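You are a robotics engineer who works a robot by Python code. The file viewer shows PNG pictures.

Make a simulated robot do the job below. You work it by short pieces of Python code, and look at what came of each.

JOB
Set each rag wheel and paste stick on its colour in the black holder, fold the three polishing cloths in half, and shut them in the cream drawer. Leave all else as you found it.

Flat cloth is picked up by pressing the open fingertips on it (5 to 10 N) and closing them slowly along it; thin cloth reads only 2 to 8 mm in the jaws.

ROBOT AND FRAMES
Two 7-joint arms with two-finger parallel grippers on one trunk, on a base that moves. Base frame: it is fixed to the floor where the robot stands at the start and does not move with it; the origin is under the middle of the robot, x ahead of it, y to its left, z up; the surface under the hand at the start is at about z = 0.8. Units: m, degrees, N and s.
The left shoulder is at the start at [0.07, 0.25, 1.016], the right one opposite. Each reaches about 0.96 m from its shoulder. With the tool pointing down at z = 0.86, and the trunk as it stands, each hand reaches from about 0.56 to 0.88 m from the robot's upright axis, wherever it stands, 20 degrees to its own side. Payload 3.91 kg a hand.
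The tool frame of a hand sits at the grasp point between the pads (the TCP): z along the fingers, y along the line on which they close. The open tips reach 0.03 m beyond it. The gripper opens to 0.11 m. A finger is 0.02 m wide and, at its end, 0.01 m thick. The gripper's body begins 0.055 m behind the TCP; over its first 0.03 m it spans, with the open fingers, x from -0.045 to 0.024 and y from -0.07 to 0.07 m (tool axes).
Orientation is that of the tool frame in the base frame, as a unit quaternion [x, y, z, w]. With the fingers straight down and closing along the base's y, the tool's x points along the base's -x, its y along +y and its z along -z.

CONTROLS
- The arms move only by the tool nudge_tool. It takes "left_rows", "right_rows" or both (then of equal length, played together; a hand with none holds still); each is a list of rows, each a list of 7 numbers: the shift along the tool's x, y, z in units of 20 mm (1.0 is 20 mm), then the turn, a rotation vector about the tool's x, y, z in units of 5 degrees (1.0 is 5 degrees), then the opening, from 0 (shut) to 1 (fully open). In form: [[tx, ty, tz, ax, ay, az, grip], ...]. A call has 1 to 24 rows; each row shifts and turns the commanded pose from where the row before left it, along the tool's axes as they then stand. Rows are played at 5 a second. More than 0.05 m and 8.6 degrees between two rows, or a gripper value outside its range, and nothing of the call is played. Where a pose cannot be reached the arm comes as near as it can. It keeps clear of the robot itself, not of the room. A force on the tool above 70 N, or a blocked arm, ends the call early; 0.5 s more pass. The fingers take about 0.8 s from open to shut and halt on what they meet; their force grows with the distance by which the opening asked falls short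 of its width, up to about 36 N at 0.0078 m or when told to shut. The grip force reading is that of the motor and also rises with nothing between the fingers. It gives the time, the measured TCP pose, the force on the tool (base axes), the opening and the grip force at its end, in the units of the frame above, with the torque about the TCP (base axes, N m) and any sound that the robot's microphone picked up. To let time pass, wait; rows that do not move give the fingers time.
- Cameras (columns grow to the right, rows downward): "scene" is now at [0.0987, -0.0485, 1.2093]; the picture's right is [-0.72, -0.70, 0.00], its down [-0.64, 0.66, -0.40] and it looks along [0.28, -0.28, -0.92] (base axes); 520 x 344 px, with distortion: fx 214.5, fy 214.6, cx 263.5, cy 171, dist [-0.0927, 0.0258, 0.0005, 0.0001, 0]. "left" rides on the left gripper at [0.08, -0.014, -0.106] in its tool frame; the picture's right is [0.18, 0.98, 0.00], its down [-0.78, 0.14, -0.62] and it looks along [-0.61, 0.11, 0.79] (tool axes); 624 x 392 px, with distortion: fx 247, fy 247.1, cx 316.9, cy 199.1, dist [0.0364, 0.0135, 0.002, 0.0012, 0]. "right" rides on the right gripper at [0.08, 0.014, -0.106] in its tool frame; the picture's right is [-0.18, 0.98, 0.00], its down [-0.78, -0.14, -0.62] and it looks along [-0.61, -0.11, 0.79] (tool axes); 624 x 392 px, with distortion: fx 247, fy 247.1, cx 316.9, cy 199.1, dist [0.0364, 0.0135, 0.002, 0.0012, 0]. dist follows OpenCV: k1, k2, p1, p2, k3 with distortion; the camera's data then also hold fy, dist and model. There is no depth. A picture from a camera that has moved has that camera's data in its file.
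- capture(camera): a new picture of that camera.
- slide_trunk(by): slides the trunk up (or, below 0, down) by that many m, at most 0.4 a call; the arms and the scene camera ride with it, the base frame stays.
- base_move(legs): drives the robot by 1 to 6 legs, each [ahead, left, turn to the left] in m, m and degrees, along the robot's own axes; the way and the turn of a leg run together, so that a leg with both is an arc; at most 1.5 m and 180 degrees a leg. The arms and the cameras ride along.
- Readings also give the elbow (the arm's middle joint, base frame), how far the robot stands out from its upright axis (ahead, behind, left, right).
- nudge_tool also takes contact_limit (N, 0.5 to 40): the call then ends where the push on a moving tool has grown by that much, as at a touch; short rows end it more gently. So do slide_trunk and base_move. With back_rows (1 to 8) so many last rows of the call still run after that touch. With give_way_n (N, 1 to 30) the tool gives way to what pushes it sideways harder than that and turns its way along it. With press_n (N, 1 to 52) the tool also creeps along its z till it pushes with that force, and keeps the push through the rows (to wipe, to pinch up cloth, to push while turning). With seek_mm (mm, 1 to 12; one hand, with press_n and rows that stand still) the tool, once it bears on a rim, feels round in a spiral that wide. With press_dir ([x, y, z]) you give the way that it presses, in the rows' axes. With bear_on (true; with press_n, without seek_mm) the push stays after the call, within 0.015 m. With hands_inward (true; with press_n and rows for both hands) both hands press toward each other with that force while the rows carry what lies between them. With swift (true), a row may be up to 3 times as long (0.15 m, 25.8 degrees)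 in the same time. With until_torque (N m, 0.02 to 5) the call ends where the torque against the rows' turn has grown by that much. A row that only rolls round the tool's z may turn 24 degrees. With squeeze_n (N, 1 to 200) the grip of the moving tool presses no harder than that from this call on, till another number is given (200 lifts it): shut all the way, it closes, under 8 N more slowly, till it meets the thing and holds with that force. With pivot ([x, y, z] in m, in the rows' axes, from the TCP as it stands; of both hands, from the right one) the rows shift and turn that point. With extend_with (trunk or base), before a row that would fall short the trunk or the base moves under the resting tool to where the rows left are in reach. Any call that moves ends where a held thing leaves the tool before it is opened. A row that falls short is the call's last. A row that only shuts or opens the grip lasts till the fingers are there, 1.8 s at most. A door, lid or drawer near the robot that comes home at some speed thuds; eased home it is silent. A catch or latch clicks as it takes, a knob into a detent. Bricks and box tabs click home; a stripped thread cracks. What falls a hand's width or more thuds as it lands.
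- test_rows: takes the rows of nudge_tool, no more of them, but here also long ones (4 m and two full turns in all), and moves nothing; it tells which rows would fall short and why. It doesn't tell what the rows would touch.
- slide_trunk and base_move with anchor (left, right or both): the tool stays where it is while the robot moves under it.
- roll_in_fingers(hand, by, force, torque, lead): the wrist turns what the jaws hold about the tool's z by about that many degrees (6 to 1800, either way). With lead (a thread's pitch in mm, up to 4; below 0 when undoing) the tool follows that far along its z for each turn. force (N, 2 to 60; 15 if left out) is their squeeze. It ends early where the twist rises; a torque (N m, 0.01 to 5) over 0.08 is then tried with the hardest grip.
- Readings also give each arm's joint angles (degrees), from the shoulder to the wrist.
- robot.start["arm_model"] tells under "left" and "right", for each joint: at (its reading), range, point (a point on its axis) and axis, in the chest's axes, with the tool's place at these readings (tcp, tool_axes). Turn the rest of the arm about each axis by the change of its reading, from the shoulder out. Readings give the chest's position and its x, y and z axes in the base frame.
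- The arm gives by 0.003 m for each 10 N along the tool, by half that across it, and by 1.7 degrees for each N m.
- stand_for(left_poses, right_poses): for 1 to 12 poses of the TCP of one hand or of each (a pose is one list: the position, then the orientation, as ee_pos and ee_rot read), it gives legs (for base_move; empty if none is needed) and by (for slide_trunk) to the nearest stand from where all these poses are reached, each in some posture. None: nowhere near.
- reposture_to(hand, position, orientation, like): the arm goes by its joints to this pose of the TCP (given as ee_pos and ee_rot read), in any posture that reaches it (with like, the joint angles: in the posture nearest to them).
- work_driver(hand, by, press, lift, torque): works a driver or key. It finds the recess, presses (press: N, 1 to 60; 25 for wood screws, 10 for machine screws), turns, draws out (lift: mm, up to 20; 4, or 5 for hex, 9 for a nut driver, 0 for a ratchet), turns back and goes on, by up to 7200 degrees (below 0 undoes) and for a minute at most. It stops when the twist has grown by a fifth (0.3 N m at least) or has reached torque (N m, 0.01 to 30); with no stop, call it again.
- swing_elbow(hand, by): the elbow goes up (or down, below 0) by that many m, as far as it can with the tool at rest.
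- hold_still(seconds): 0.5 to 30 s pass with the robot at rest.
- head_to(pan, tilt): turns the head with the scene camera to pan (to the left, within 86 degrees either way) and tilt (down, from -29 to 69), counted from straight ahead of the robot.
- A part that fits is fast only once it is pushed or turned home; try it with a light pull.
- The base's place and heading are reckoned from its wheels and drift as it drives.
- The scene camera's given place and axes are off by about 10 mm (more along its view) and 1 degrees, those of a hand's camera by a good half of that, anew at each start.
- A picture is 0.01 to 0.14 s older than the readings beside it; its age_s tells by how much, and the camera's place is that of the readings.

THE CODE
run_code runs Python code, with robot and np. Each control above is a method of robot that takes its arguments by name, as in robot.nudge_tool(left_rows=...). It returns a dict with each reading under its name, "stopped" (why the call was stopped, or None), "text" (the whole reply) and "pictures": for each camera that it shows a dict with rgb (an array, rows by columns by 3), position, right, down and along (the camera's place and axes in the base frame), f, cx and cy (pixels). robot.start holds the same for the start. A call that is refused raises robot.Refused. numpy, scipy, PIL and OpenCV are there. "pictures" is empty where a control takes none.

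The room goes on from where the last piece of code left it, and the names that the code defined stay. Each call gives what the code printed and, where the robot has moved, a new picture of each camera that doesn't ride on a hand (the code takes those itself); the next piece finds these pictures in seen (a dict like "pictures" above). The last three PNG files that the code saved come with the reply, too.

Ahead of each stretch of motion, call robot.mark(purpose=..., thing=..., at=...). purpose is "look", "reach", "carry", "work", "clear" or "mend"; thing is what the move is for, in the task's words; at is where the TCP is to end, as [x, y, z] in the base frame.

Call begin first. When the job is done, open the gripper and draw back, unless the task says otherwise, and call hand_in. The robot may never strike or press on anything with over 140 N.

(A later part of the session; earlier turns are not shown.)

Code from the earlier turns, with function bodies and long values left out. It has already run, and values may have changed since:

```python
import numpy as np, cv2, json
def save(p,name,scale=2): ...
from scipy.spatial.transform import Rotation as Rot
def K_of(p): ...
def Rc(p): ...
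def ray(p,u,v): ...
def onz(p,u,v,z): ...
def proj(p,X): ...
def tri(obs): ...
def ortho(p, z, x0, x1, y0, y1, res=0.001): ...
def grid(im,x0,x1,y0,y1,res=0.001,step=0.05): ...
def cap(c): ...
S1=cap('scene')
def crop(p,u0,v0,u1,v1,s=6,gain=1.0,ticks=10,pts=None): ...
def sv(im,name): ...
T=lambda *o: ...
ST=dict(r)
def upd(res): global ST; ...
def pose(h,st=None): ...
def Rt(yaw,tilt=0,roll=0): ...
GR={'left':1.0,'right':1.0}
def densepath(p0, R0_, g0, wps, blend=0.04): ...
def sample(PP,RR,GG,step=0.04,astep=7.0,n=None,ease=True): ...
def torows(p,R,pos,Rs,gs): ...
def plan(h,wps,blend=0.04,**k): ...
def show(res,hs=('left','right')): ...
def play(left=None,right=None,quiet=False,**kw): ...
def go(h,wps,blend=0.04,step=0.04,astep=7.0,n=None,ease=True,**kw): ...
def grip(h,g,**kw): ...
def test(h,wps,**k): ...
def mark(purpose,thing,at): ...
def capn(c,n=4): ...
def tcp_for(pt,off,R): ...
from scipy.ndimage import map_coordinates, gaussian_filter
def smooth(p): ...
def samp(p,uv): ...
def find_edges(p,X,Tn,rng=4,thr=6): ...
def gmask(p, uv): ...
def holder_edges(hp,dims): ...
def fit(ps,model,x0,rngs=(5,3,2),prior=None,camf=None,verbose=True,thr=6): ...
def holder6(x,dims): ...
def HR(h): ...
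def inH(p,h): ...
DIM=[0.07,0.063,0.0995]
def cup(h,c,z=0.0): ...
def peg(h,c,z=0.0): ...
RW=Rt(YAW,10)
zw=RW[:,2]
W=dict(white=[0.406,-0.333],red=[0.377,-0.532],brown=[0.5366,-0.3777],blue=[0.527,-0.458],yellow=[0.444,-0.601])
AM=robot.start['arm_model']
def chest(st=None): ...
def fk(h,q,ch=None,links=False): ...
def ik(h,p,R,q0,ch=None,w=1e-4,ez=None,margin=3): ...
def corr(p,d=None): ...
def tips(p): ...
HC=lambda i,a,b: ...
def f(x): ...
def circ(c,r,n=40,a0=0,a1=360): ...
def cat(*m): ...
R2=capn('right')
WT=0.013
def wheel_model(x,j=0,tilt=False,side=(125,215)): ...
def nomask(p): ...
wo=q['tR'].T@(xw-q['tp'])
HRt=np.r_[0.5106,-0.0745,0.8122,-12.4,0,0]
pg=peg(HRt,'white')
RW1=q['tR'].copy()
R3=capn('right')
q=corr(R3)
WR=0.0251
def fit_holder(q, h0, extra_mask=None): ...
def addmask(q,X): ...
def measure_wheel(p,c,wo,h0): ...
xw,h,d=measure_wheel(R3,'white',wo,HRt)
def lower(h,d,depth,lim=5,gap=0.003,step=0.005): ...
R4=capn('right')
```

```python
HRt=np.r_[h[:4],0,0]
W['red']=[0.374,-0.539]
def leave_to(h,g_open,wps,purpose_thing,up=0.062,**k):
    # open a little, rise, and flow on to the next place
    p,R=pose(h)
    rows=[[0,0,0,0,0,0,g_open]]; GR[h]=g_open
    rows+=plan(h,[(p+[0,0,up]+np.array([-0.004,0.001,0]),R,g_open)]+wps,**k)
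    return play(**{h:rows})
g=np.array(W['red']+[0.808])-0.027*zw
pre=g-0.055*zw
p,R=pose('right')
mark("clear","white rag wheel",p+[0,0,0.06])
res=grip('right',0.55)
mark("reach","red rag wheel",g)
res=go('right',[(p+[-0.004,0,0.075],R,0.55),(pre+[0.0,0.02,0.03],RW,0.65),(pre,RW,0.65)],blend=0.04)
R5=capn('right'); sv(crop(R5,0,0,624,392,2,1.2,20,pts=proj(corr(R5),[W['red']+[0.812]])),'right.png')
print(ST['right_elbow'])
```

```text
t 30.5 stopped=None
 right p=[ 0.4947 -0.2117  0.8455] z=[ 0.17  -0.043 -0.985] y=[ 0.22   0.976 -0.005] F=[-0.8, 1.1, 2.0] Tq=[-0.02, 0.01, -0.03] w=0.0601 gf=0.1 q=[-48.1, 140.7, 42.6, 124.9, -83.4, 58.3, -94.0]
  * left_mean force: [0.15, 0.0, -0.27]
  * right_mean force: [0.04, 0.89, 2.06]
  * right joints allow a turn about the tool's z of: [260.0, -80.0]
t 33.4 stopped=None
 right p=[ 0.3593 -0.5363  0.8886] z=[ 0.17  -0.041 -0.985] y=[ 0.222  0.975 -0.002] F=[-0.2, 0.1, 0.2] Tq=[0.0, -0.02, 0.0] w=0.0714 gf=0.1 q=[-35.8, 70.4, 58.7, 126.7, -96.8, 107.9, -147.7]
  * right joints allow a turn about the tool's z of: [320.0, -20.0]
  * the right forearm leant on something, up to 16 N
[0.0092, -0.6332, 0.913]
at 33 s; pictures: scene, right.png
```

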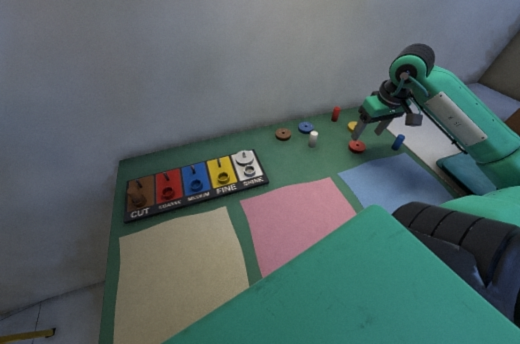

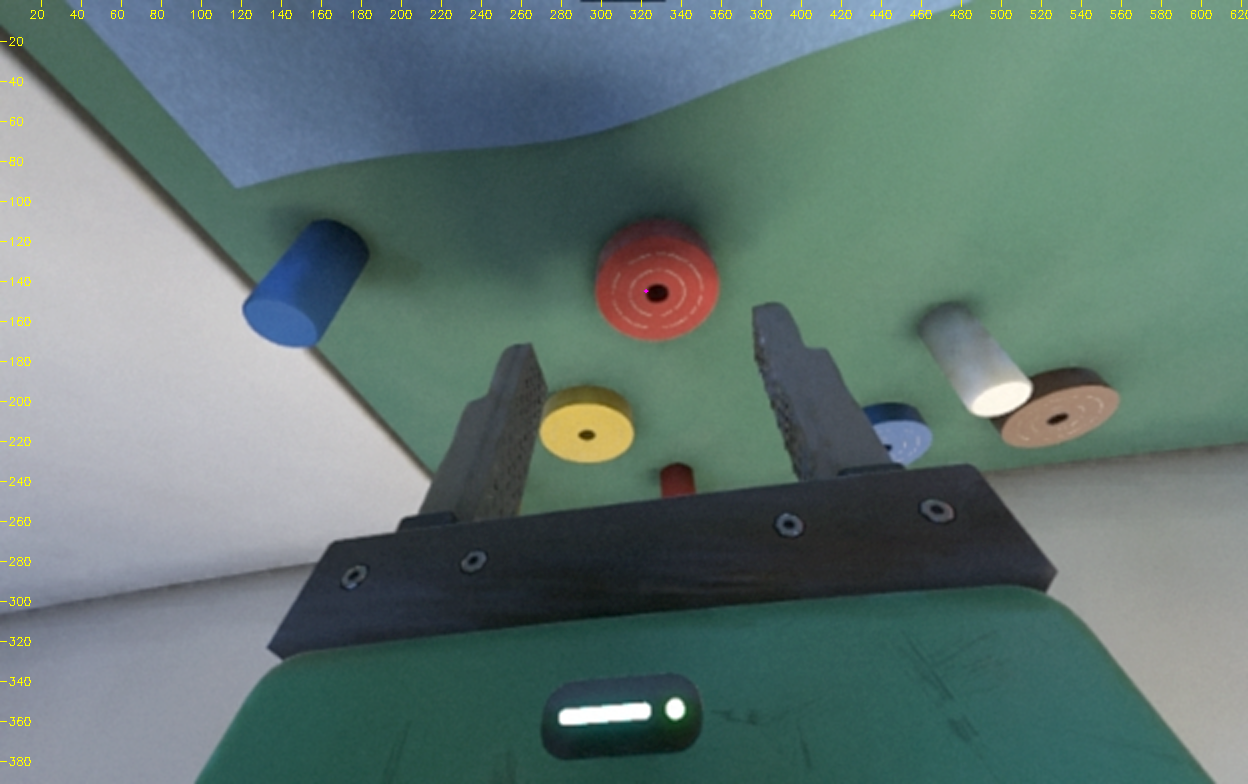

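```python
tr=robot.test_rows(right_rows=[[0,0,0.5,0,0,0,0.65]]); print({k:v for k,v in tr.items() if k!='pictures'})
def jac(h,q,ch=None):
    p,Q=fk(h,q,ch);J=np.zeros((6,7))
    for i in range(7):
        d=np.array(q,float);d[i]+=0.01;a,B=fk(h,d,ch)
        J[:3,i]=(a-p)/np.radians(0.01);J[3:,i]=Rot.from_matrix(B@Q.T).as_rotvec()/np.radians(0.01)
    return p,Q,J
def simik(h,q,p0,R0_,wps,blend=0.04,ch=None,kn=0.0,Wt=None):
    PP,RR,GG=densepath(p0,R0_,0,wps,blend); pos,Rs,_=sample(PP,RR,GG,step=0.008,astep=1.5,ease=False)
    q=np.array(q,float); off=p0-fk(h,q,ch)[0]; out=[]; rg=np.array(AM[h]['range'])
    Wt=np.ones(7) if Wt is None else np.array(Wt)
    for a,B in zip(pos,Rs):
        for it in range(2):
            p,Q,J=jac(h,q,ch); e=np.r_[a-off-p,Rot.from_matrix(B@Q.T).as_rotvec()]
            w=Wt.copy()
            for _ in range(3):
                dq=np.degrees(w*(J.T@np.linalg.solve((J*w)@J.T+1e-5*np.eye(6),e)))
                bad=((q+dq<rg[:,0])&(dq<0))|((q+dq>rg[:,1])&(dq>0))
                if not bad.any(): break
                w[bad]=1e-4
            q=np.clip(q+dq,rg[:,0],rg[:,1])
        p,Q,l=fk(h,q,ch,True); out.append((q.copy(),l[3],np.linalg.norm(a-off-p)))
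    return out
o=simik('right',[-48.1,140.7,42.6,124.9,-83.4,58.3,-94.0],p,R,[(p+[-0.004,0,0.075],R,0.55),(pre+[0.0,0.02,0.03],RW,0.65),(pre,RW,0.65)])
for a in o[::5]+o[-1:]: print(a[0].round(0),a[1])
o=simik('right',[32.9,118.7,-27.1,135,-67.1,79.8,-152],np.array([0.3184,-0.4515,0.9294]),Rt(0),[(np.array([0.376,-0.35,0.919]),Rt(-10,8)),(np.array([0.391,-0.33,0.889]),RW)])
print(o[-1])
box=(-0.6,0.7,-1.4,-0.3)
sv(grid(ortho(S1,0.8,*box,res=0.0015),*box,res=0.0015,step=0.1),'scene.png')
```

```text
{'stopped': None, 'text': 'every row is in reach', 'every row is in reach': ''}
[-47. 140.  43. 125. -82.  59. -95.] [ 0.3121 -0.4933  1.22  ]
[-43. 139.  45. 124. -77.  63. -98.] [ 0.2927 -0.5     1.2334]
[ -39.  134.   45.  126.  -74.   67. -102.] [ 0.2615 -0.5253  1.2326]
[ -35.  127.   42.  128.  -76.   69. -105.] [ 0.2282 -0.5581  1.2144]
[ -31.  120.   39.  130.  -78.   73. -109.] [ 0.1924 -0.5888  1.188 ]
[ -27.  112.   36.  132.  -80.   78. -114.] [ 0.1552 -0.616   1.1508]
[ -21.  102.   33.  132.  -83.   86. -119.] [ 0.1195 -0.6374  1.0989]
[ -16.   91.   33.  132.  -86.   96. -125.] [ 0.091  -0.6486  1.0302]
[ -14.   81.   37.  131.  -90.  106. -132.] [ 0.072  -0.6457  0.9613]
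[ -15.   73.   43.  129.  -93.  114. -139.] [ 0.0569 -0.6356  0.9118]
[ -22.   69.   50.  127.  -97.  115. -147.] [ 0.0321 -0.6275  0.8904]
[ -23.   67.   50.  126.  -99.  114. -149.] [ 0.0254 -0.6234  0.8804]
(array([ -13.5639,  122.4174,   14.729 ,  140.147 ,  -79.7458,   61.9831, -109.0902]), array([ 0.1394, -0.5835,  1.2241]), np.float64(1.3285278441608108e-07))
at 33 s; pictures: scene, scene.png
```

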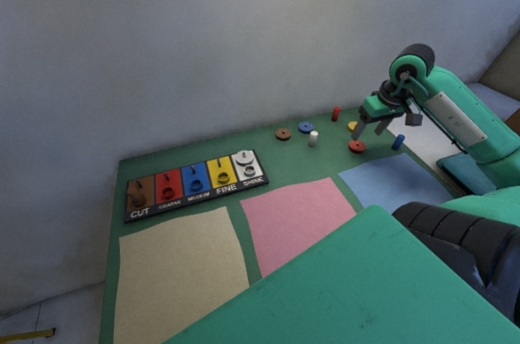

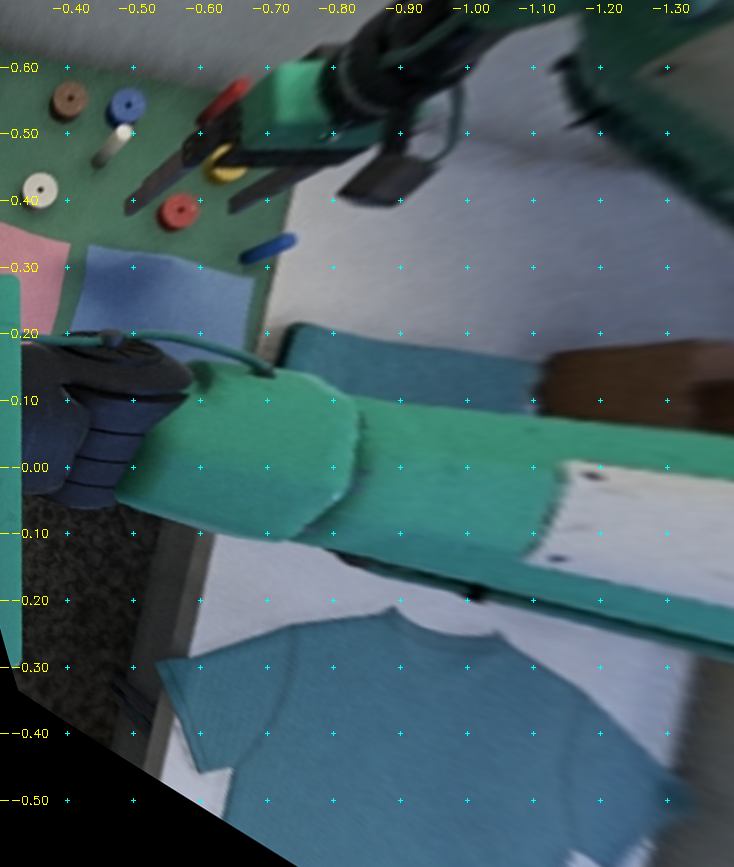

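```python
def sim(h,wps,dz=0,q=None,p0=None,R0_=None,blend=0.04,every=6,pr=True):
    q=ST[h+'_joint angles'] if q is None else q
    if p0 is None: p0,R0_=pose(h)
    cp,cR=chest(); ch=(cp+[0,0,dz],cR)
    o=simik(h,q,np.array(p0),R0_,wps,blend,ch)
    if pr:
        if every:
            for a in o[::every]: print('   ',a[0].round(0),a[1],round(a[2],3))
        print('end',o[-1][0].round(0),o[-1][1],'min elbow z %.3f'%min(a[1][2] for a in o),'max err %.4f'%max(a[2] for a in o))
    return o[-1][0]
p,R=pose('right')
pgR=peg(HRt,'red')
for dz in(0,0.12,0.2):
    print('dz',dz)
    q=sim('right',[(p,R)],dz,p0=p+[0,0,dz+1e-3],R0_=R,every=0)
    q=sim('right',[(g,RW)],dz,q,p,R,every=0)
    q=sim('right',[(g+[0,0,0.1],RW),(pgR+[0,0,0.12],),(pgR+[0,0,0.075],)],dz,q,g,RW,every=12)
```

```text
dz 0
end [ -36.   70.   59.  127.  -97.  108. -148.] [ 0.0086 -0.6315  0.9139] min elbow z 0.914 max err 0.0000
end [ -39.   69.   52.  126. -102.  100. -149.] [-0.0029 -0.6272  0.9057] min elbow z 0.906 max err 0.0000
    [ -38.   69.   53.  126. -102.  101. -149.] [-0.0004 -0.6282  0.9076] 0.0
    [ -33.   77.   59.  125.  -91.  109. -143.] [ 0.0383 -0.6428  0.9499] 0.0
    [ -35.   91.   54.  130.  -85.   98. -126.] [ 0.0929 -0.6485  1.0291] 0.0
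    [ -40.  109.   54.  131.  -81.   86. -112.] [ 0.1715 -0.622   1.1192] 0.0
    [ -46.  126.   57.  128.  -77.   77. -101.] [ 0.2562 -0.5609  1.1834] 0.0
    [-50. 142.  61. 121. -75.  73. -93.] [ 0.3266 -0.4808  1.2167] 0.0
    [-66. 147.  79. 112. -81.  84. -87.] [ 0.3871 -0.4501  1.1534] 0.036
    [-66. 147.  75. 110. -83.  78. -84.] [ 0.3876 -0.4504  1.1519] 0.103
end [-66. 147.  75. 110. -83.  78. -84.] [ 0.3876 -0.4504  1.1519] min elbow z 0.908 max err 0.1025
dz 0.12
end [ -42.   64.   46.  127. -110.   93. -151.] [-0.0282 -0.6149  1.0054] min elbow z 1.005 max err 0.0000
end [ -42.   65.   37.  123. -115.   85. -151.] [-0.0251 -0.616   1.0061] min elbow z 1.005 max err 0.0000
    [ -42.   65.   38.  124. -114.   86. -151.] [-0.0246 -0.6164  1.0068] 0.0
    [ -38.   69.   47.  127. -105.   96. -146.] [ 0.0012 -0.6286  1.0278] 0.0
    [ -37.   87.   35.  133. -101.   84. -126.] [ 0.0781 -0.649   1.1205] 0.0
    [ -45.  112.   36.  134.  -96.   69. -106.] [ 0.1939 -0.6159  1.2365] 0.0
    [-54. 131.  44. 130. -93.  62. -92.] [ 0.2959 -0.5433  1.2852] 0.0
    [-59. 146.  51. 123. -89.  61. -85.] [ 0.3678 -0.4591  1.3005] 0.0
    [-66. 147.  64. 116. -89.  69. -82.] [ 0.3884 -0.4515  1.2683] 0.063
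    [-66. 147.  62. 113. -92.  65. -79.] [ 0.3885 -0.4518  1.2677] 0.138
end [-66. 147.  62. 113. -92.  65. -79.] [ 0.3885 -0.4518  1.2677] min elbow z 1.007 max err 0.1379
dz 0.2
end [ -43.   63.   34.  123. -118.   82. -151.] [-0.0366 -0.6095  1.0772] min elbow z 1.077 max err 0.0000
end [ -39.   64.   23.  118. -121.   75. -151.] [-0.0226 -0.6123  1.0744] min elbow z 1.074 max err 0.0000
    [ -40.   64.   24.  119. -121.   76. -151.] [-0.0234 -0.6127  1.076 ] 0.0
    [ -40.   67.   36.  125. -113.   87. -147.] [-0.0121 -0.6214  1.0929] 0.0
    [ -31.   92.   13.  131. -110.   70. -122.] [ 0.0948 -0.6486  1.2204] 0.0
    [ -51.  120.   26.  132. -108.   54.  -98.] [ 0.241  -0.5923  1.3297] 0.0
    [ -61.  136.   37.  128. -105.   53.  -84.] [ 0.336  -0.5172  1.3474] 0.0
    [ -66.  147.   47.  122. -100.   55.  -79.] [ 0.3887 -0.4544  1.3431] 0.015
    [-66. 147.  55. 117. -96.  60. -78.] [ 0.3887 -0.4529  1.3455] 0.098
    [-66. 147.  54. 114. -99.  58. -74.] [ 0.3887 -0.453   1.3454] 0.177
end [-66. 147.  54. 114. -99.  58. -74.] [ 0.3887 -0.453   1.3454] min elbow z 1.076 max err 0.1771
at 33 s; pictures: none, as the robot has not moved
```

```python
Wp=dict(red=[0.375,-0.536],yellow=[0.444,-0.603],blue=[0.527,-0.458],brown=[0.5366,-0.3777])
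Sp=dict(white=[0.457,-0.426],red=[0.52,-0.583],blue=[0.314,-0.64],yellow=[0.47,-0.68])
RS=Rt(-12.2,15)
def cycle(dz,ez,pr=True):
    cp,cR=chest(); ch=(cp+[0,0,dz],cR)
    p,R=pose('right')
    q,e=ik('right',p,R,[0,55,10,123,-110,95,-150],ch=ch,ez=ez); print('dz',dz,'ez',ez,q.round(0),round(e,2))
    cur=p;cR_=R
    for kind,c,xy in [('w',c,Wp[c]) for c in Wp]+[('s',c,Sp[c]) for c in Sp]:
        Rk=RW if kind=='w' else RS
        g=np.array(xy+[0.835 if kind=='w' else 0.857]); t=(peg(HRt,c)+[0,0,0.035] if kind=='w' else cup(HRt,c)+[0,0,0.057])
        print(kind,c,end=' pick ');q=sim('right',[(cur+[0,0,0.06],cR_),(g+[0,0,0.08],Rk),(g,)],dz,q,cur,cR_,every=0)
        print(kind,c,end=' place ');q=sim('right',[(g+[0,0,0.09],Rk),(t+[0,0,0.07],),(t,)],dz,q,g,Rk,every=0)
        cur=t;cR_=Rk
cycle(0.2,1.0); cycle(0.25,1.03)
```

```text
dz 0.2 ez 1.0 [ -30.   52.   31.  123. -124.   94. -158.] 0.0
w red pick end [ -27.   51.   22.  117. -128.   87. -159.] [-0.0245 -0.5666  0.9904] min elbow z 0.990 max err 0.0000
w red place end [  42.   12.  -59.   98. -146.  106. -106.] [ 0.3438 -0.3159  0.9314] min elbow z 0.931 max err 0.0000
w yellow pick end [   1.   88.  -29.  100. -103.   54. -152.] [ 0.0873 -0.6484  1.1933] min elbow z 0.934 max err 0.0000
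w yellow place end [  35.   30.  -51.  112. -142.  105. -111.] [ 0.2833 -0.4344  0.9321] min elbow z 0.932 max err 0.0000
w blue pick end [  20.   62.  -30.  103. -124.   82. -141.] [ 0.1543 -0.5966  1.0356] min elbow z 0.934 max err 0.0000
w blue place end [  39.   21.  -56.  106. -144.  106. -108.] [ 0.3175 -0.3769  0.9282] min elbow z 0.928 max err 0.0000
w brown pick end [  26.   54.  -36.  107. -129.   88. -133.] [ 0.1903 -0.5664  1.0033] min elbow z 0.930 max err 0.0000
w brown place end [  46.    3.  -62.   88. -147.  104. -104.] [ 0.3638 -0.2541  0.9439] min elbow z 0.944 max err 0.0000
s white pick end [  10.   72.  -29.  121. -126.   74. -127.] [ 0.1093 -0.6276  1.0914] min elbow z 0.946 max err 0.0000
s white place end [  29.   42.  -49.  128. -143.  103. -108.] [ 0.2291 -0.5052  0.9523] min elbow z 0.952 max err 0.0000
s red pick end [  14.   75.  -26.   96. -113.   66. -153.] [ 0.1134 -0.6333  1.1118] min elbow z 0.954 max err 0.0000
s red place end [  46.   15.  -68.  108. -145.  107.  -94.] [ 0.3581 -0.3328  0.9508] min elbow z 0.951 max err 0.0000
s blue pick end [  19.  110.  -70.  112.  -98.   24. -153.] [ 0.0364 -0.6308  1.3315] min elbow z 0.953 max err 0.0000
s blue place end [  43.   24.  -65.  116. -144.  107.  -96.] [ 0.3295 -0.3971  0.9493] min elbow z 0.949 max err 0.0000
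s yellow pick end [  21.   89.  -47.   89.  -94.   49. -166.] [ 0.0893 -0.6487  1.2025] min elbow z 0.952 max err 0.0000
s yellow place end [  39.   34.  -61.  123. -142.  104.  -99.] [ 0.2923 -0.4608  0.9588] min elbow z 0.959 max err 0.0000
dz 0.25 ez 1.03 [ -29.   48.   26.  119. -129.   89. -161.] 0.0
w red pick end [ -25.   47.   18.  113. -133.   83. -162.] [-0.0273 -0.5471  1.0162] min elbow z 1.016 max err 0.0000
w red place end [  32.    7.  -50.   94. -160.  104. -117.] [ 0.2894 -0.2812  0.9323] min elbow z 0.932 max err 0.0000
w yellow pick end [ -13.   59.    6.   96. -123.   75. -165.] [ 0.0436 -0.5944  1.0646] min elbow z 0.934 max err 0.0000
w yellow place end [  24.   24.  -42.  108. -154.  103. -121.] [ 0.2359 -0.3971  0.9327] min elbow z 0.933 max err 0.0000
w blue pick end [  11.   50.  -18.   99. -134.   85. -149.] [ 0.1386 -0.5528  1.0138] min elbow z 0.934 max err 0.0000
w blue place end [  29.   16.  -48.  102. -156.  104. -118.] [ 0.2687 -0.3442  0.9313] min elbow z 0.931 max err 0.0000
w brown pick end [  16.   44.  -25.  103. -139.   89. -141.] [ 0.1683 -0.5236  0.9913] min elbow z 0.933 max err 0.0000
w brown place end [  37.   -1.  -54.   84. -160.  102. -113.] [ 0.3174 -0.2288  0.9516] min elbow z 0.952 max err 0.0000
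s white pick end [  -3.   57.  -14.  116. -136.   80. -138.] [ 0.0785 -0.5834  1.0454] min elbow z 0.947 max err 0.0000
s white place end [  16.   35.  -40.  124. -154.  102. -118.] [ 0.1781 -0.4703  0.9499] min elbow z 0.950 max err 0.0000
s red pick end [   4.   61.  -10.   92. -124.   72. -160.] [ 0.1036 -0.5982  1.0725] min elbow z 0.951 max err 0.0000
s red place end [  34.   11.  -60.  104. -158.  106. -104.] [ 0.3004 -0.311   0.9442] min elbow z 0.944 max err 0.0000
s blue pick end [ -15.  110.  -49.  108. -113.   11. -133.] [ 0.114  -0.6305  1.3785] min elbow z 0.946 max err 0.0000
s blue place end [  30.   20.  -57.  113. -157.  106. -107.] [ 0.2718 -0.3723  0.9426] min elbow z 0.943 max err 0.0000
s yellow pick end [  -3.   80.  -20.   85. -102.   52. -167.] [ 0.0842 -0.6421  1.1907] min elbow z 0.944 max err 0.0000
s yellow place end [  26.   29.  -52.  119. -154.  104. -110.] [ 0.2363 -0.4322  0.9508] min elbow z 0.951 max err 0.0000
at 33 s; pictures: none, as the robot has not moved
```

```python
p,R=pose('right')
mark("mend","right elbow, to keep it off the side table",p)
res=upd(robot.slide_trunk(by=0.2,anchor='right')); show(res); print(res['right_elbow'],res['chest position'])
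by=1.0-res['right_elbow'][2]
if abs(by)>0.02:
    res=upd(robot.swing_elbow(hand='right',by=float(by))); show(res,['right']); print(res['right_elbow'])
R6=capn('right'); sv(crop(R6,0,0,624,392,2,1.2,20,pts=proj(corr(R6),[W['red']+[0.812]])),'right.png')
```

```text
t 36.8 stopped=None
 left p=[0.4418 0.3011 1.1594] z=[ 0.084 -0.023 -0.996] y=[ 0.219  0.976 -0.004] F=[0.0, -0.2, -0.3] Tq=[0.02, 0.0, 0.0] w=0.0651 gf=0.1 q=[99.5, 67.3, -77.0, 126.7, 102.6, -101.4, 48.5]
 right p=[ 0.3593 -0.5364  0.8878] z=[ 0.17  -0.039 -0.985] y=[ 0.223  0.975 -0.   ] F=[-0.2, -0.1, 0.2] Tq=[0.03, -0.02, 0.0] w=0.0714 gf=0.0 q=[-43.0, 62.7, 34.3, 123.1, -117.8, 82.1, -151.2]
[-0.0359, -0.611, 1.0781] [0.0024, -0.0006, 1.2155]
t 37.7 stopped=None
 right p=[ 0.3592 -0.5361  0.8882] z=[ 0.17  -0.039 -0.985] y=[ 0.225  0.974 -0.   ] F=[-0.1, 0.0, 0.1] Tq=[0.01, -0.01, 0.0] w=0.0714 gf=0.1 q=[-31.6, 53.3, 31.7, 123.3, -122.9, 92.6, -157.1]
[-0.036, -0.5771, 1.0101]
at 38 s; pictures: scene, right.png
```

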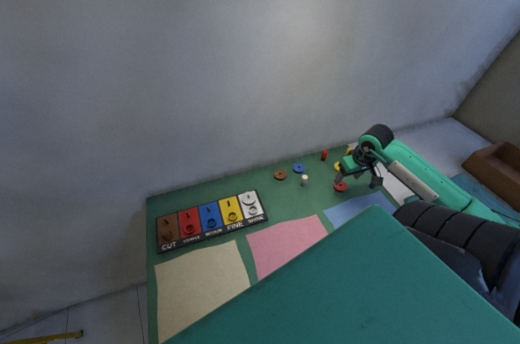

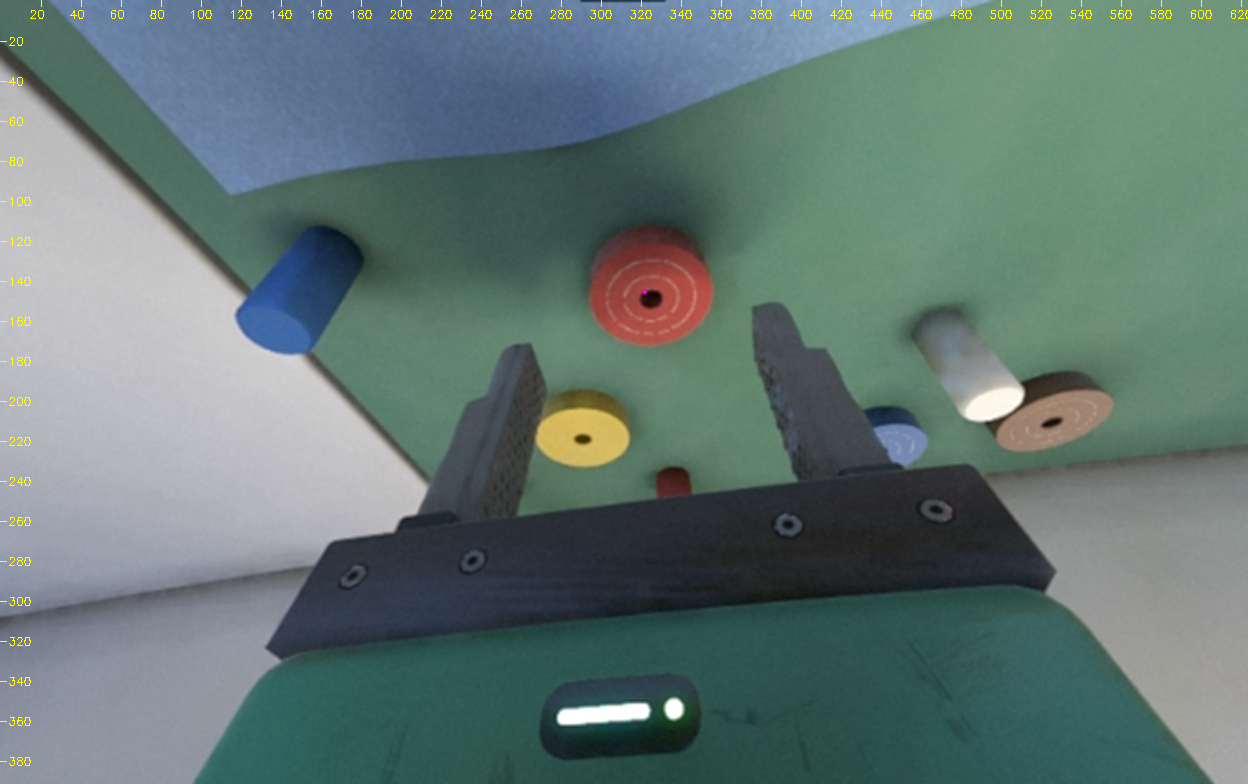

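```python
def coarse(q,model,x0,rx=0.008,ry=0.008,st=0.001):
    s=smooth(q); gx=[cv2.Sobel(s[...,k],cv2.CV_64F,1,0) for k in range(3)];gy=[cv2.Sobel(s[...,k],cv2.CV_64F,0,1) for k in range(3)]
    X,Tn=model(np.array(x0,float)); uv=proj(q,X); t=proj(q,X+Tn*1e-4)-uv; t/=np.linalg.norm(t,axis=1)[:,None]
    ok=~gmask(q,uv); best=None
    for dx in np.arange(-rx,rx+1e-6,st):
        for dy in np.arange(-ry,ry+1e-6,st):
            uv=proj(q,X[ok]+[dx,dy,0]); c=[uv[:,1],uv[:,0]]
            g=np.sqrt(sum((-t[ok,1]*map_coordinates(gx[k],c,order=1)+t[ok,0]*map_coordinates(gy[k],c,order=1))**2 for k in range(3)))
            sc=np.minimum(g,100).mean()
            if best is None or sc>best[0]: best=(sc,dx,dy)
    x=np.array(x0,float);x[0]+=best[1];x[1]+=best[2];return x
def find_wheel(p,xy):
    q=corr(p); x=coarse(q,wheel_model,list(xy)+[0.8125])
    x=fit([q],wheel_model,x,rngs=(3,2,2),prior=lambda x:[(x[2]-0.8125)*1000])
    sv(crop(p,220,70,440,230,4,1.4,10,pts=proj(q,wheel_model(x)[0])),'left.png')
    return x
WO=np.array([0,0,0.0235])
def pick_wheel(c,x):
    g=x-RW@WO
    res=go('right',[(g,RW,0.58)],step=0.022)
    res=grip('right',0.0,squeeze_n=14)
    return res
def carry_wheel(c,up=0.09):
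    p,R=pose('right'); pg=peg(HRt,c)
    mark("carry",c+" rag wheel",tcp_for(pg+[0,0,WT],WO,RW))
    wps=[(p+[-0.005,0.001,up],RW),(tcp_for(pg+[-0.003,-0.012,0.095],WO,RW),),(tcp_for(pg+[0,0,0.03+WT+0.010],WO,RW),)]
    sim('right',wps,every=0); test('right',wps)
    return wps
x=find_wheel(R6,[0.376,-0.537]); print(x)
mark("reach","red rag wheel",x-RW@WO)
assert abs(x[2]-0.8125)<0.004
res=pick_wheel('red',x)
wps=carry_wheel('red')
```

```text
fit [ 0.3765 -0.5371  0.8149] n 77 med res 0.09
[ 0.3765 -0.5371  0.8149]
t 38.8 stopped=None
 right p=[ 0.3725 -0.5367  0.8388] z=[ 0.166 -0.038 -0.985] y=[ 0.216  0.976 -0.001] F=[-0.3, 0.1, 0.2] Tq=[0.0, -0.02, 0.0] w=0.0632 gf=0.0 q=[-28.8, 52.5, 23.5, 118.1, -127.2, 86.9, -158.3]
  * right joints allow a turn about the tool's z of: [360.0, -20.0]
t 40.0 stopped=None
 right p=[ 0.373  -0.5364  0.8389] z=[ 0.168 -0.04  -0.985] y=[ 0.21   0.978 -0.004] F=[-0.1, 0.1, 0.2] Tq=[0.01, -0.01, 0.0] w=0.0491 gf=13.4 q=[-28.9, 52.6, 23.4, 118.2, -127.3, 86.7, -158.5]
  * left_mean force: [0.14, -0.08, -0.24]
  * right_mean force: [-0.27, 0.06, 0.18]
  * right joints allow a turn about the tool's z of: [360.0, -20.0]
end [  47.   13.  -60.  101. -141.  110. -102.] [ 0.3645 -0.32    0.9543] min elbow z 0.946 max err 0.0000
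every row is in reach
at 40 s; pictures: scene, left.png
```

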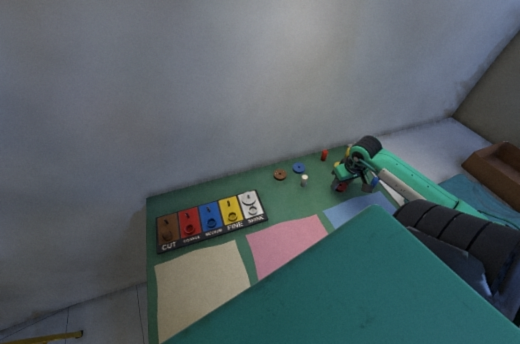

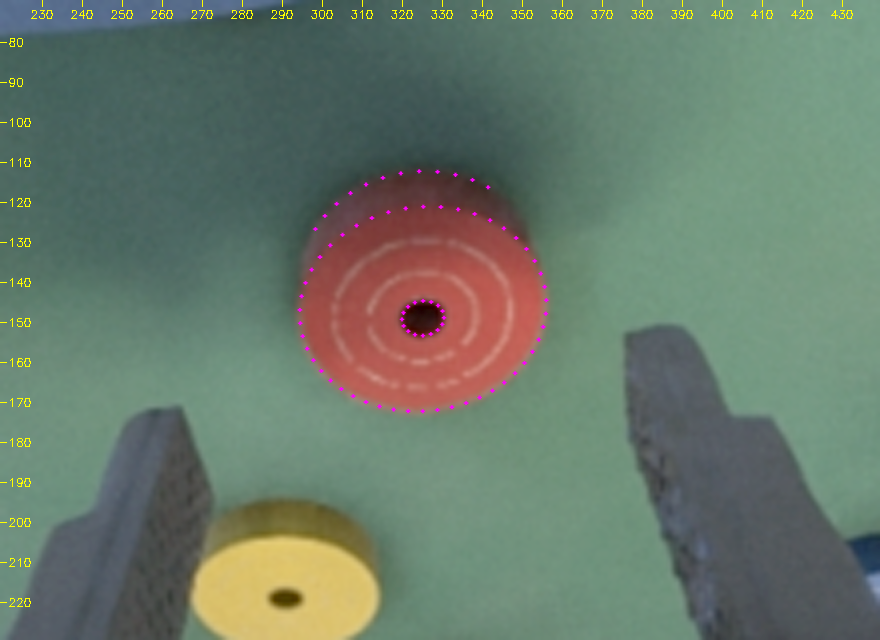

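```python
Rg=capn('right'); q=corr(Rg); xw=fit([q],wheel_model,q['tp']+q['tR']@WO,rngs=(4,2,2)); wo=q['tR'].T@(xw-q['tp']); print(wo)
assert abs(wo[2]-WO[2])<0.004
res=go('right',wps,blend=0.045)
R7=capn('right')
xw,h,d=measure_wheel(R7,'red',wo,HRt); print(ST['right_elbow'])
```

```text
fit [ 0.3769 -0.5376  0.8155] n 49 med res 0.15
[-0.     -0.0003  0.0237]
t 44.7 stopped=None
 right p=[ 0.5374 -0.0065  0.8872] z=[ 0.168 -0.039 -0.985] y=[ 0.223  0.975 -0.001] F=[-0.1, 0.1, 0.0] Tq=[0.0, -0.01, 0.0] w=0.0491 gf=13.5 q=[63.1, 18.7, -79.3, 101.7, -124.9, 96.5, -89.0]
  * right joints allow a turn about the tool's z of: [280.0, -90.0]
fit [ 0.5411 -0.0077  0.8645] n 55 med res 0.17
fit [ 0.5401 -0.0073  0.8658 -0.2872  1.538 ] n 55 med res 0.15
fit [  0.5161  -0.0743   0.8125 -12.8485   0.1419   0.005 ] n 113 med res 0.14
peg tip - wheel bottom (mm) [ 7.9 -2.3 -9.1]
[0.415, -0.359, 1.0442]
at 45 s; pictures: scene, right.png
```

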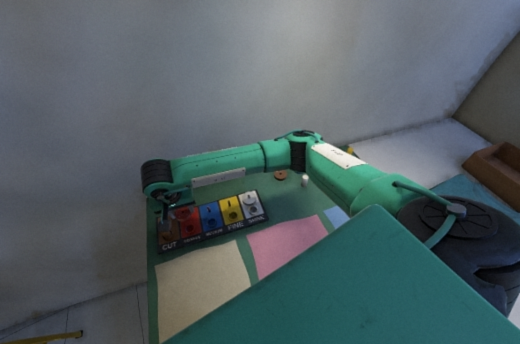

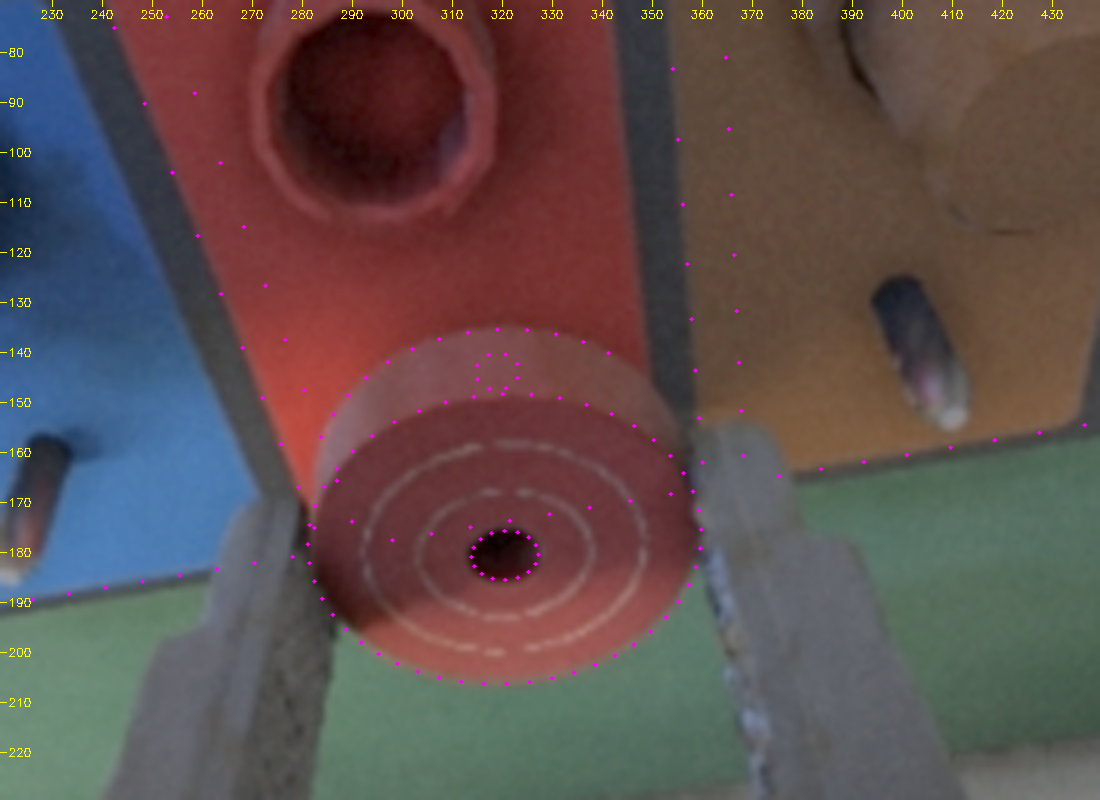

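```python
def fit_holder(q,h0):
    h0=np.array(h0,float)
    Xi=holder6(h0,[DIM[0],DIM[1]-0.004,DIM[2]-0.004])[0]; Xo=holder6(h0,[DIM[0],DIM[1]+0.004,DIM[2]+0.003])[0]
    V=smooth(q).max(2); H,W_=V.shape
    uv0=proj(q,Xi)
    ok=(uv0[:,0]>8)&(uv0[:,0]<W_-9)&(uv0[:,1]>8)&(uv0[:,1]<H-9)&~gmask(q,uv0)&(((Xi-q['position'])@Rc(q))[:,2]>0.03)
    best=None
    for dx in np.arange(-0.012,0.0121,0.001):
        for dy in np.arange(-0.012,0.0121,0.001):
            for dz in(-0.003,0,0.003):
                a=proj(q,Xi[ok]+[dx,dy,dz]);b=proj(q,Xo[ok]+[dx,dy,dz])
                sc=np.clip(map_coordinates(V,[a[:,1],a[:,0]],order=1,mode='nearest')-map_coordinates(V,[b[:,1],b[:,0]],order=1,mode='nearest'),-30,30).mean()
                if best is None or sc>best[0]: best=(sc,dx,dy,dz)
    h0[:3]+=best[1:]
    return fit([q],lambda x,j:holder6(x,DIM),h0,rngs=(4,2,2),thr=4)
xw,h,d=measure_wheel(R7,'red',wo,HRt)
```

```text
fit [ 0.5411 -0.0077  0.8645] n 55 med res 0.17
fit [ 0.5401 -0.0073  0.8658 -0.2872  1.538 ] n 55 med res 0.15
fit [  0.5146  -0.0813   0.8122 -12.866    0.0047  -0.0436] n 142 med res 0.06
peg tip - wheel bottom (mm) [ 6.4 -9.3 -9.4]
at 45 s; pictures: right.png
```

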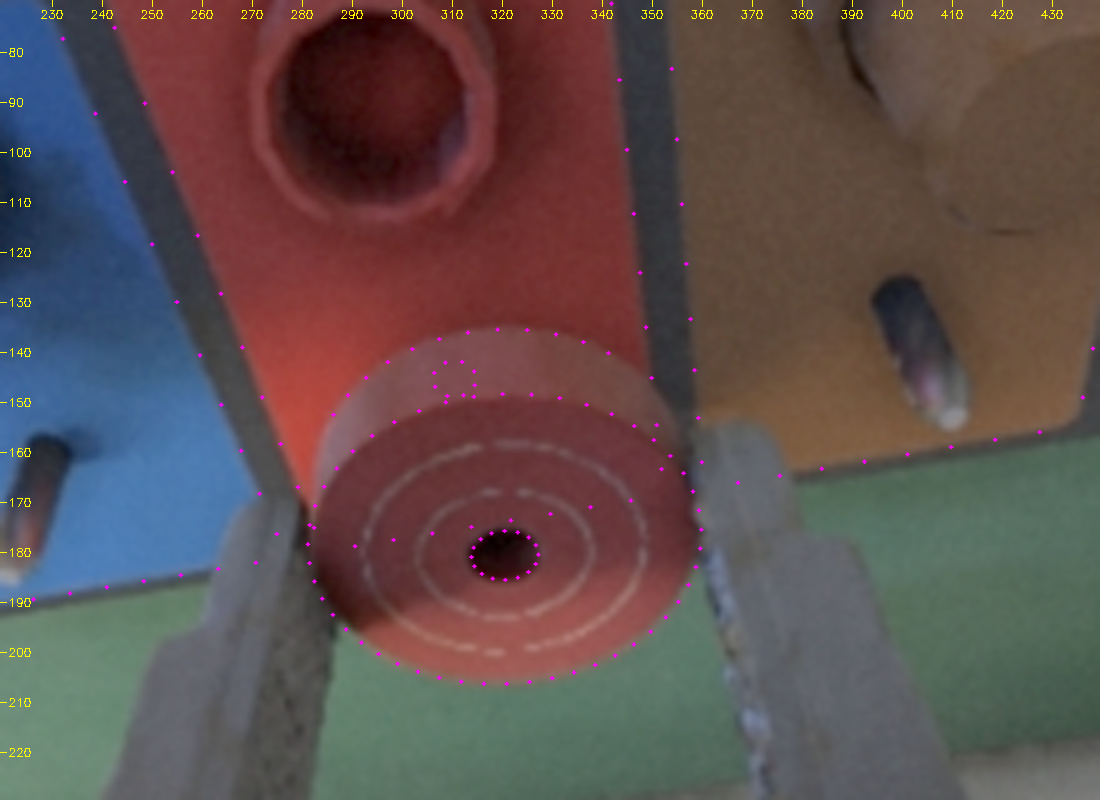

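```python
HRt=np.r_[h[:4],0,0]
def seat_wheel(c,wo,d):
    global HRt
    if np.hypot(d[0],d[1])>0.004:
        p,R=pose('right'); go('right',[(p+[d[0],d[1],d[2]+0.005],R)],step=0.008,quiet=True)
        xw,h,d=measure_wheel(capn('right'),c,wo,HRt); HRt=np.r_[h[:4],0,0]
        assert np.hypot(d[0],d[1])<0.004
    rem=lower('right',d,0.030)
    sv(crop(capn('right'),220,70,440,230,4,1.4,10),'scene.png')
    return rem
rem=seat_wheel('red',wo,d)
```

```text
fit [ 0.5482 -0.0165  0.8605] n 56 med res 0.18
fit [ 0.5473 -0.0161  0.8617 -0.0769  1.3399] n 55 med res 0.13
fit [  0.5146  -0.0813   0.8122 -12.8616   0.0181  -0.0125] n 136 med res 0.08
peg tip - wheel bottom (mm) [-0.7 -0.5 -5.3]
t 47.7 stopped=None
 right p=[ 0.5431 -0.0158  0.8483] z=[ 0.168 -0.039 -0.985] y=[ 0.223  0.975 -0.001] F=[-1.1, 0.0, 2.7] Tq=[0.0, -0.03, 0.0] w=0.0491 gf=13.6 q=[60.9, 19.7, -81.4, 99.1, -127.3, 92.2, -90.7]
  * right joints allow a turn about the tool's z of: [290.0, -90.0]
left to go (mm) [ 0.5 -0.1 -0. ]
at 48 s; pictures: scene, right.png, scene.png
```

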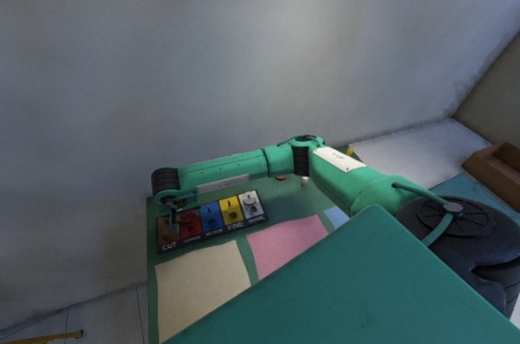

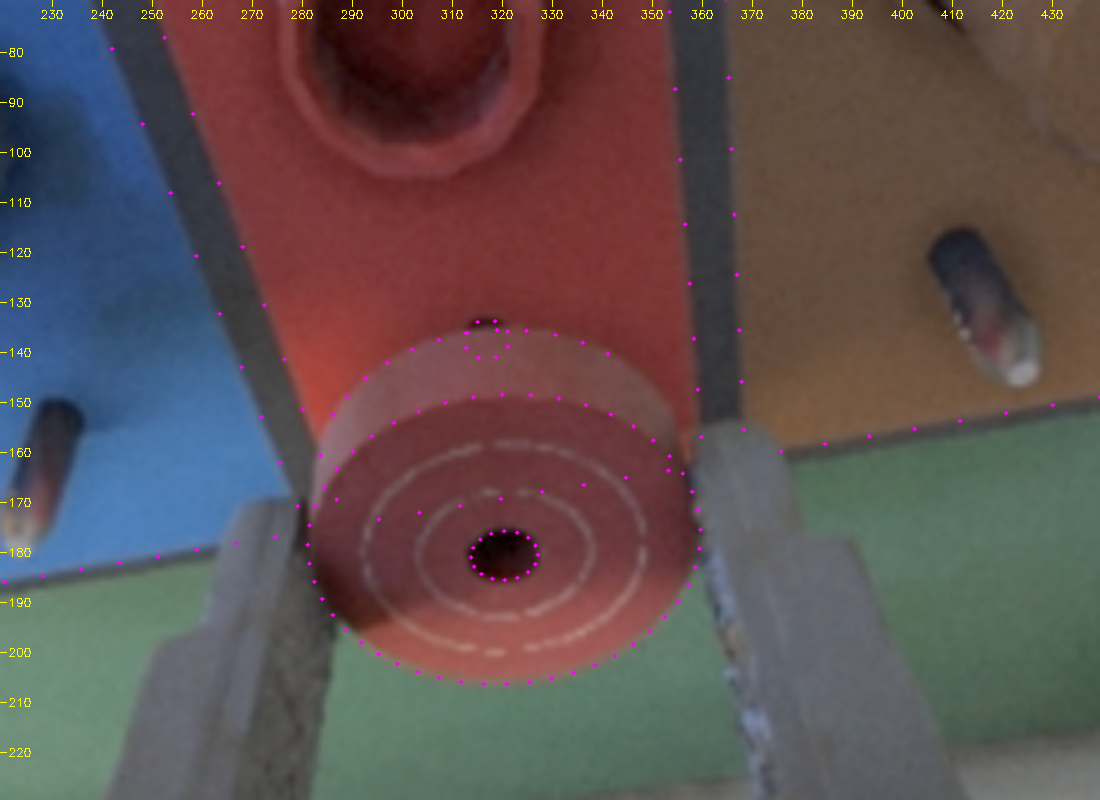

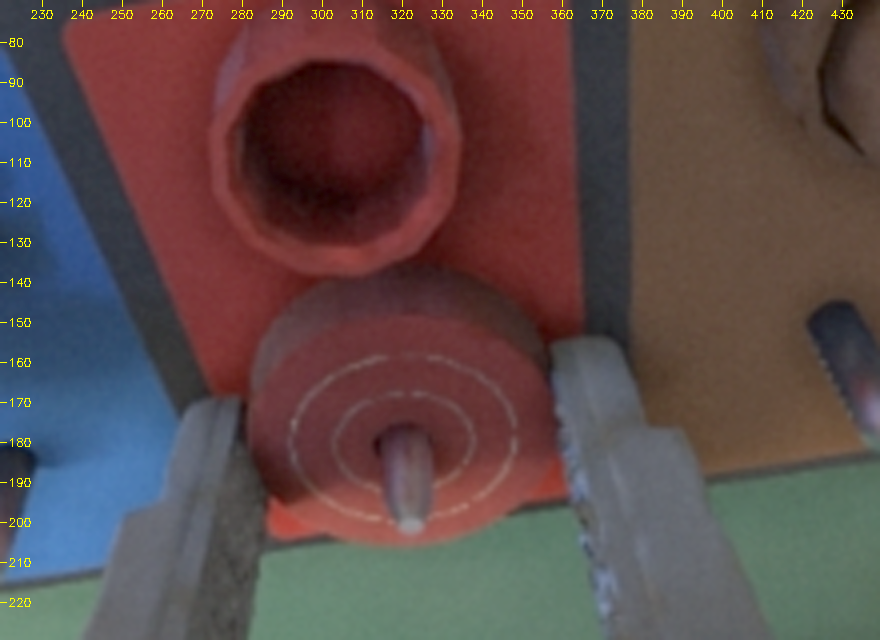

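```python
def safe(h,wps,zmin=0.925,blend=0.045):
    p,R=pose(h); o=simik(h,ST[h+'_joint angles'],p,R,wps,blend)
    z=min(a[1][2] for a in o); e=max(a[2] for a in o)
    rows=plan(h,wps,blend)
    if len(rows)>24: rows=plan(h,wps,blend,n=24,ease=False)
    t=robot.test_rows(**{h+'_rows':rows})['text']
    print('sim end',o[-1][0].round(0),'min elbow %.3f err %.4f'%(z,e),t)
    assert z>zmin and t=='every row is in reach'
def release_and_reach(prev,g_rel,thing,g,Rn,gopen,back=0.055,up=0.075):
    p,R=pose('right')
    pre=g-back*Rn[:,2]
    dirv=(pre-p); dirv[2]=0; dirv/=np.linalg.norm(dirv)
    wps=[(p+[-0.004,0.001,up],R,g_rel),(pre+[0,0,0.03]-0.015*dirv,Rn,gopen),(pre,Rn,gopen)]
    safe('right',wps)
    mark("clear",prev,p+[0,0,0.06]); grip('right',g_rel,quiet=True)
    mark("reach",thing,g); return go('right',wps,blend=0.04)
def wheel_job(c,xy,prev,g_rel):
    release_and_reach(prev,g_rel,c+" rag wheel",np.r_[xy,0.814]-RW@WO,RW,0.64)
    Pq=capn('right'); x=find_wheel(Pq,xy)
    return Pq,x
Pq,x=wheel_job('brown',[0.538,-0.381],"red rag wheel",0.54)
sv(crop(Pq,0,0,624,392,2,1.2,20),'right.png')
```

```text
sim end [  57.   68.  -72.  113. -114.   77. -122.] min elbow 1.035 err 0.0000 every row is in reach
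t 52.1 stopped=None
 right p=[ 0.5254 -0.3781  0.8911] z=[ 0.177 -0.035 -0.984] y=[0.211 0.977 0.003] F=[-0.2, 0.2, 0.3] Tq=[0.01, -0.02, 0.0] w=0.0690 gf=0.1 q=[56.3, 68.0, -71.0, 113.5, -115.1, 77.5, -122.0]
  * right joints allow a turn about the tool's z of: [300.0, -50.0]
fit [ 0.5398 -0.383   0.8121] n 75 med res 0.16
at 52 s; pictures: scene, left.png, right.png
```

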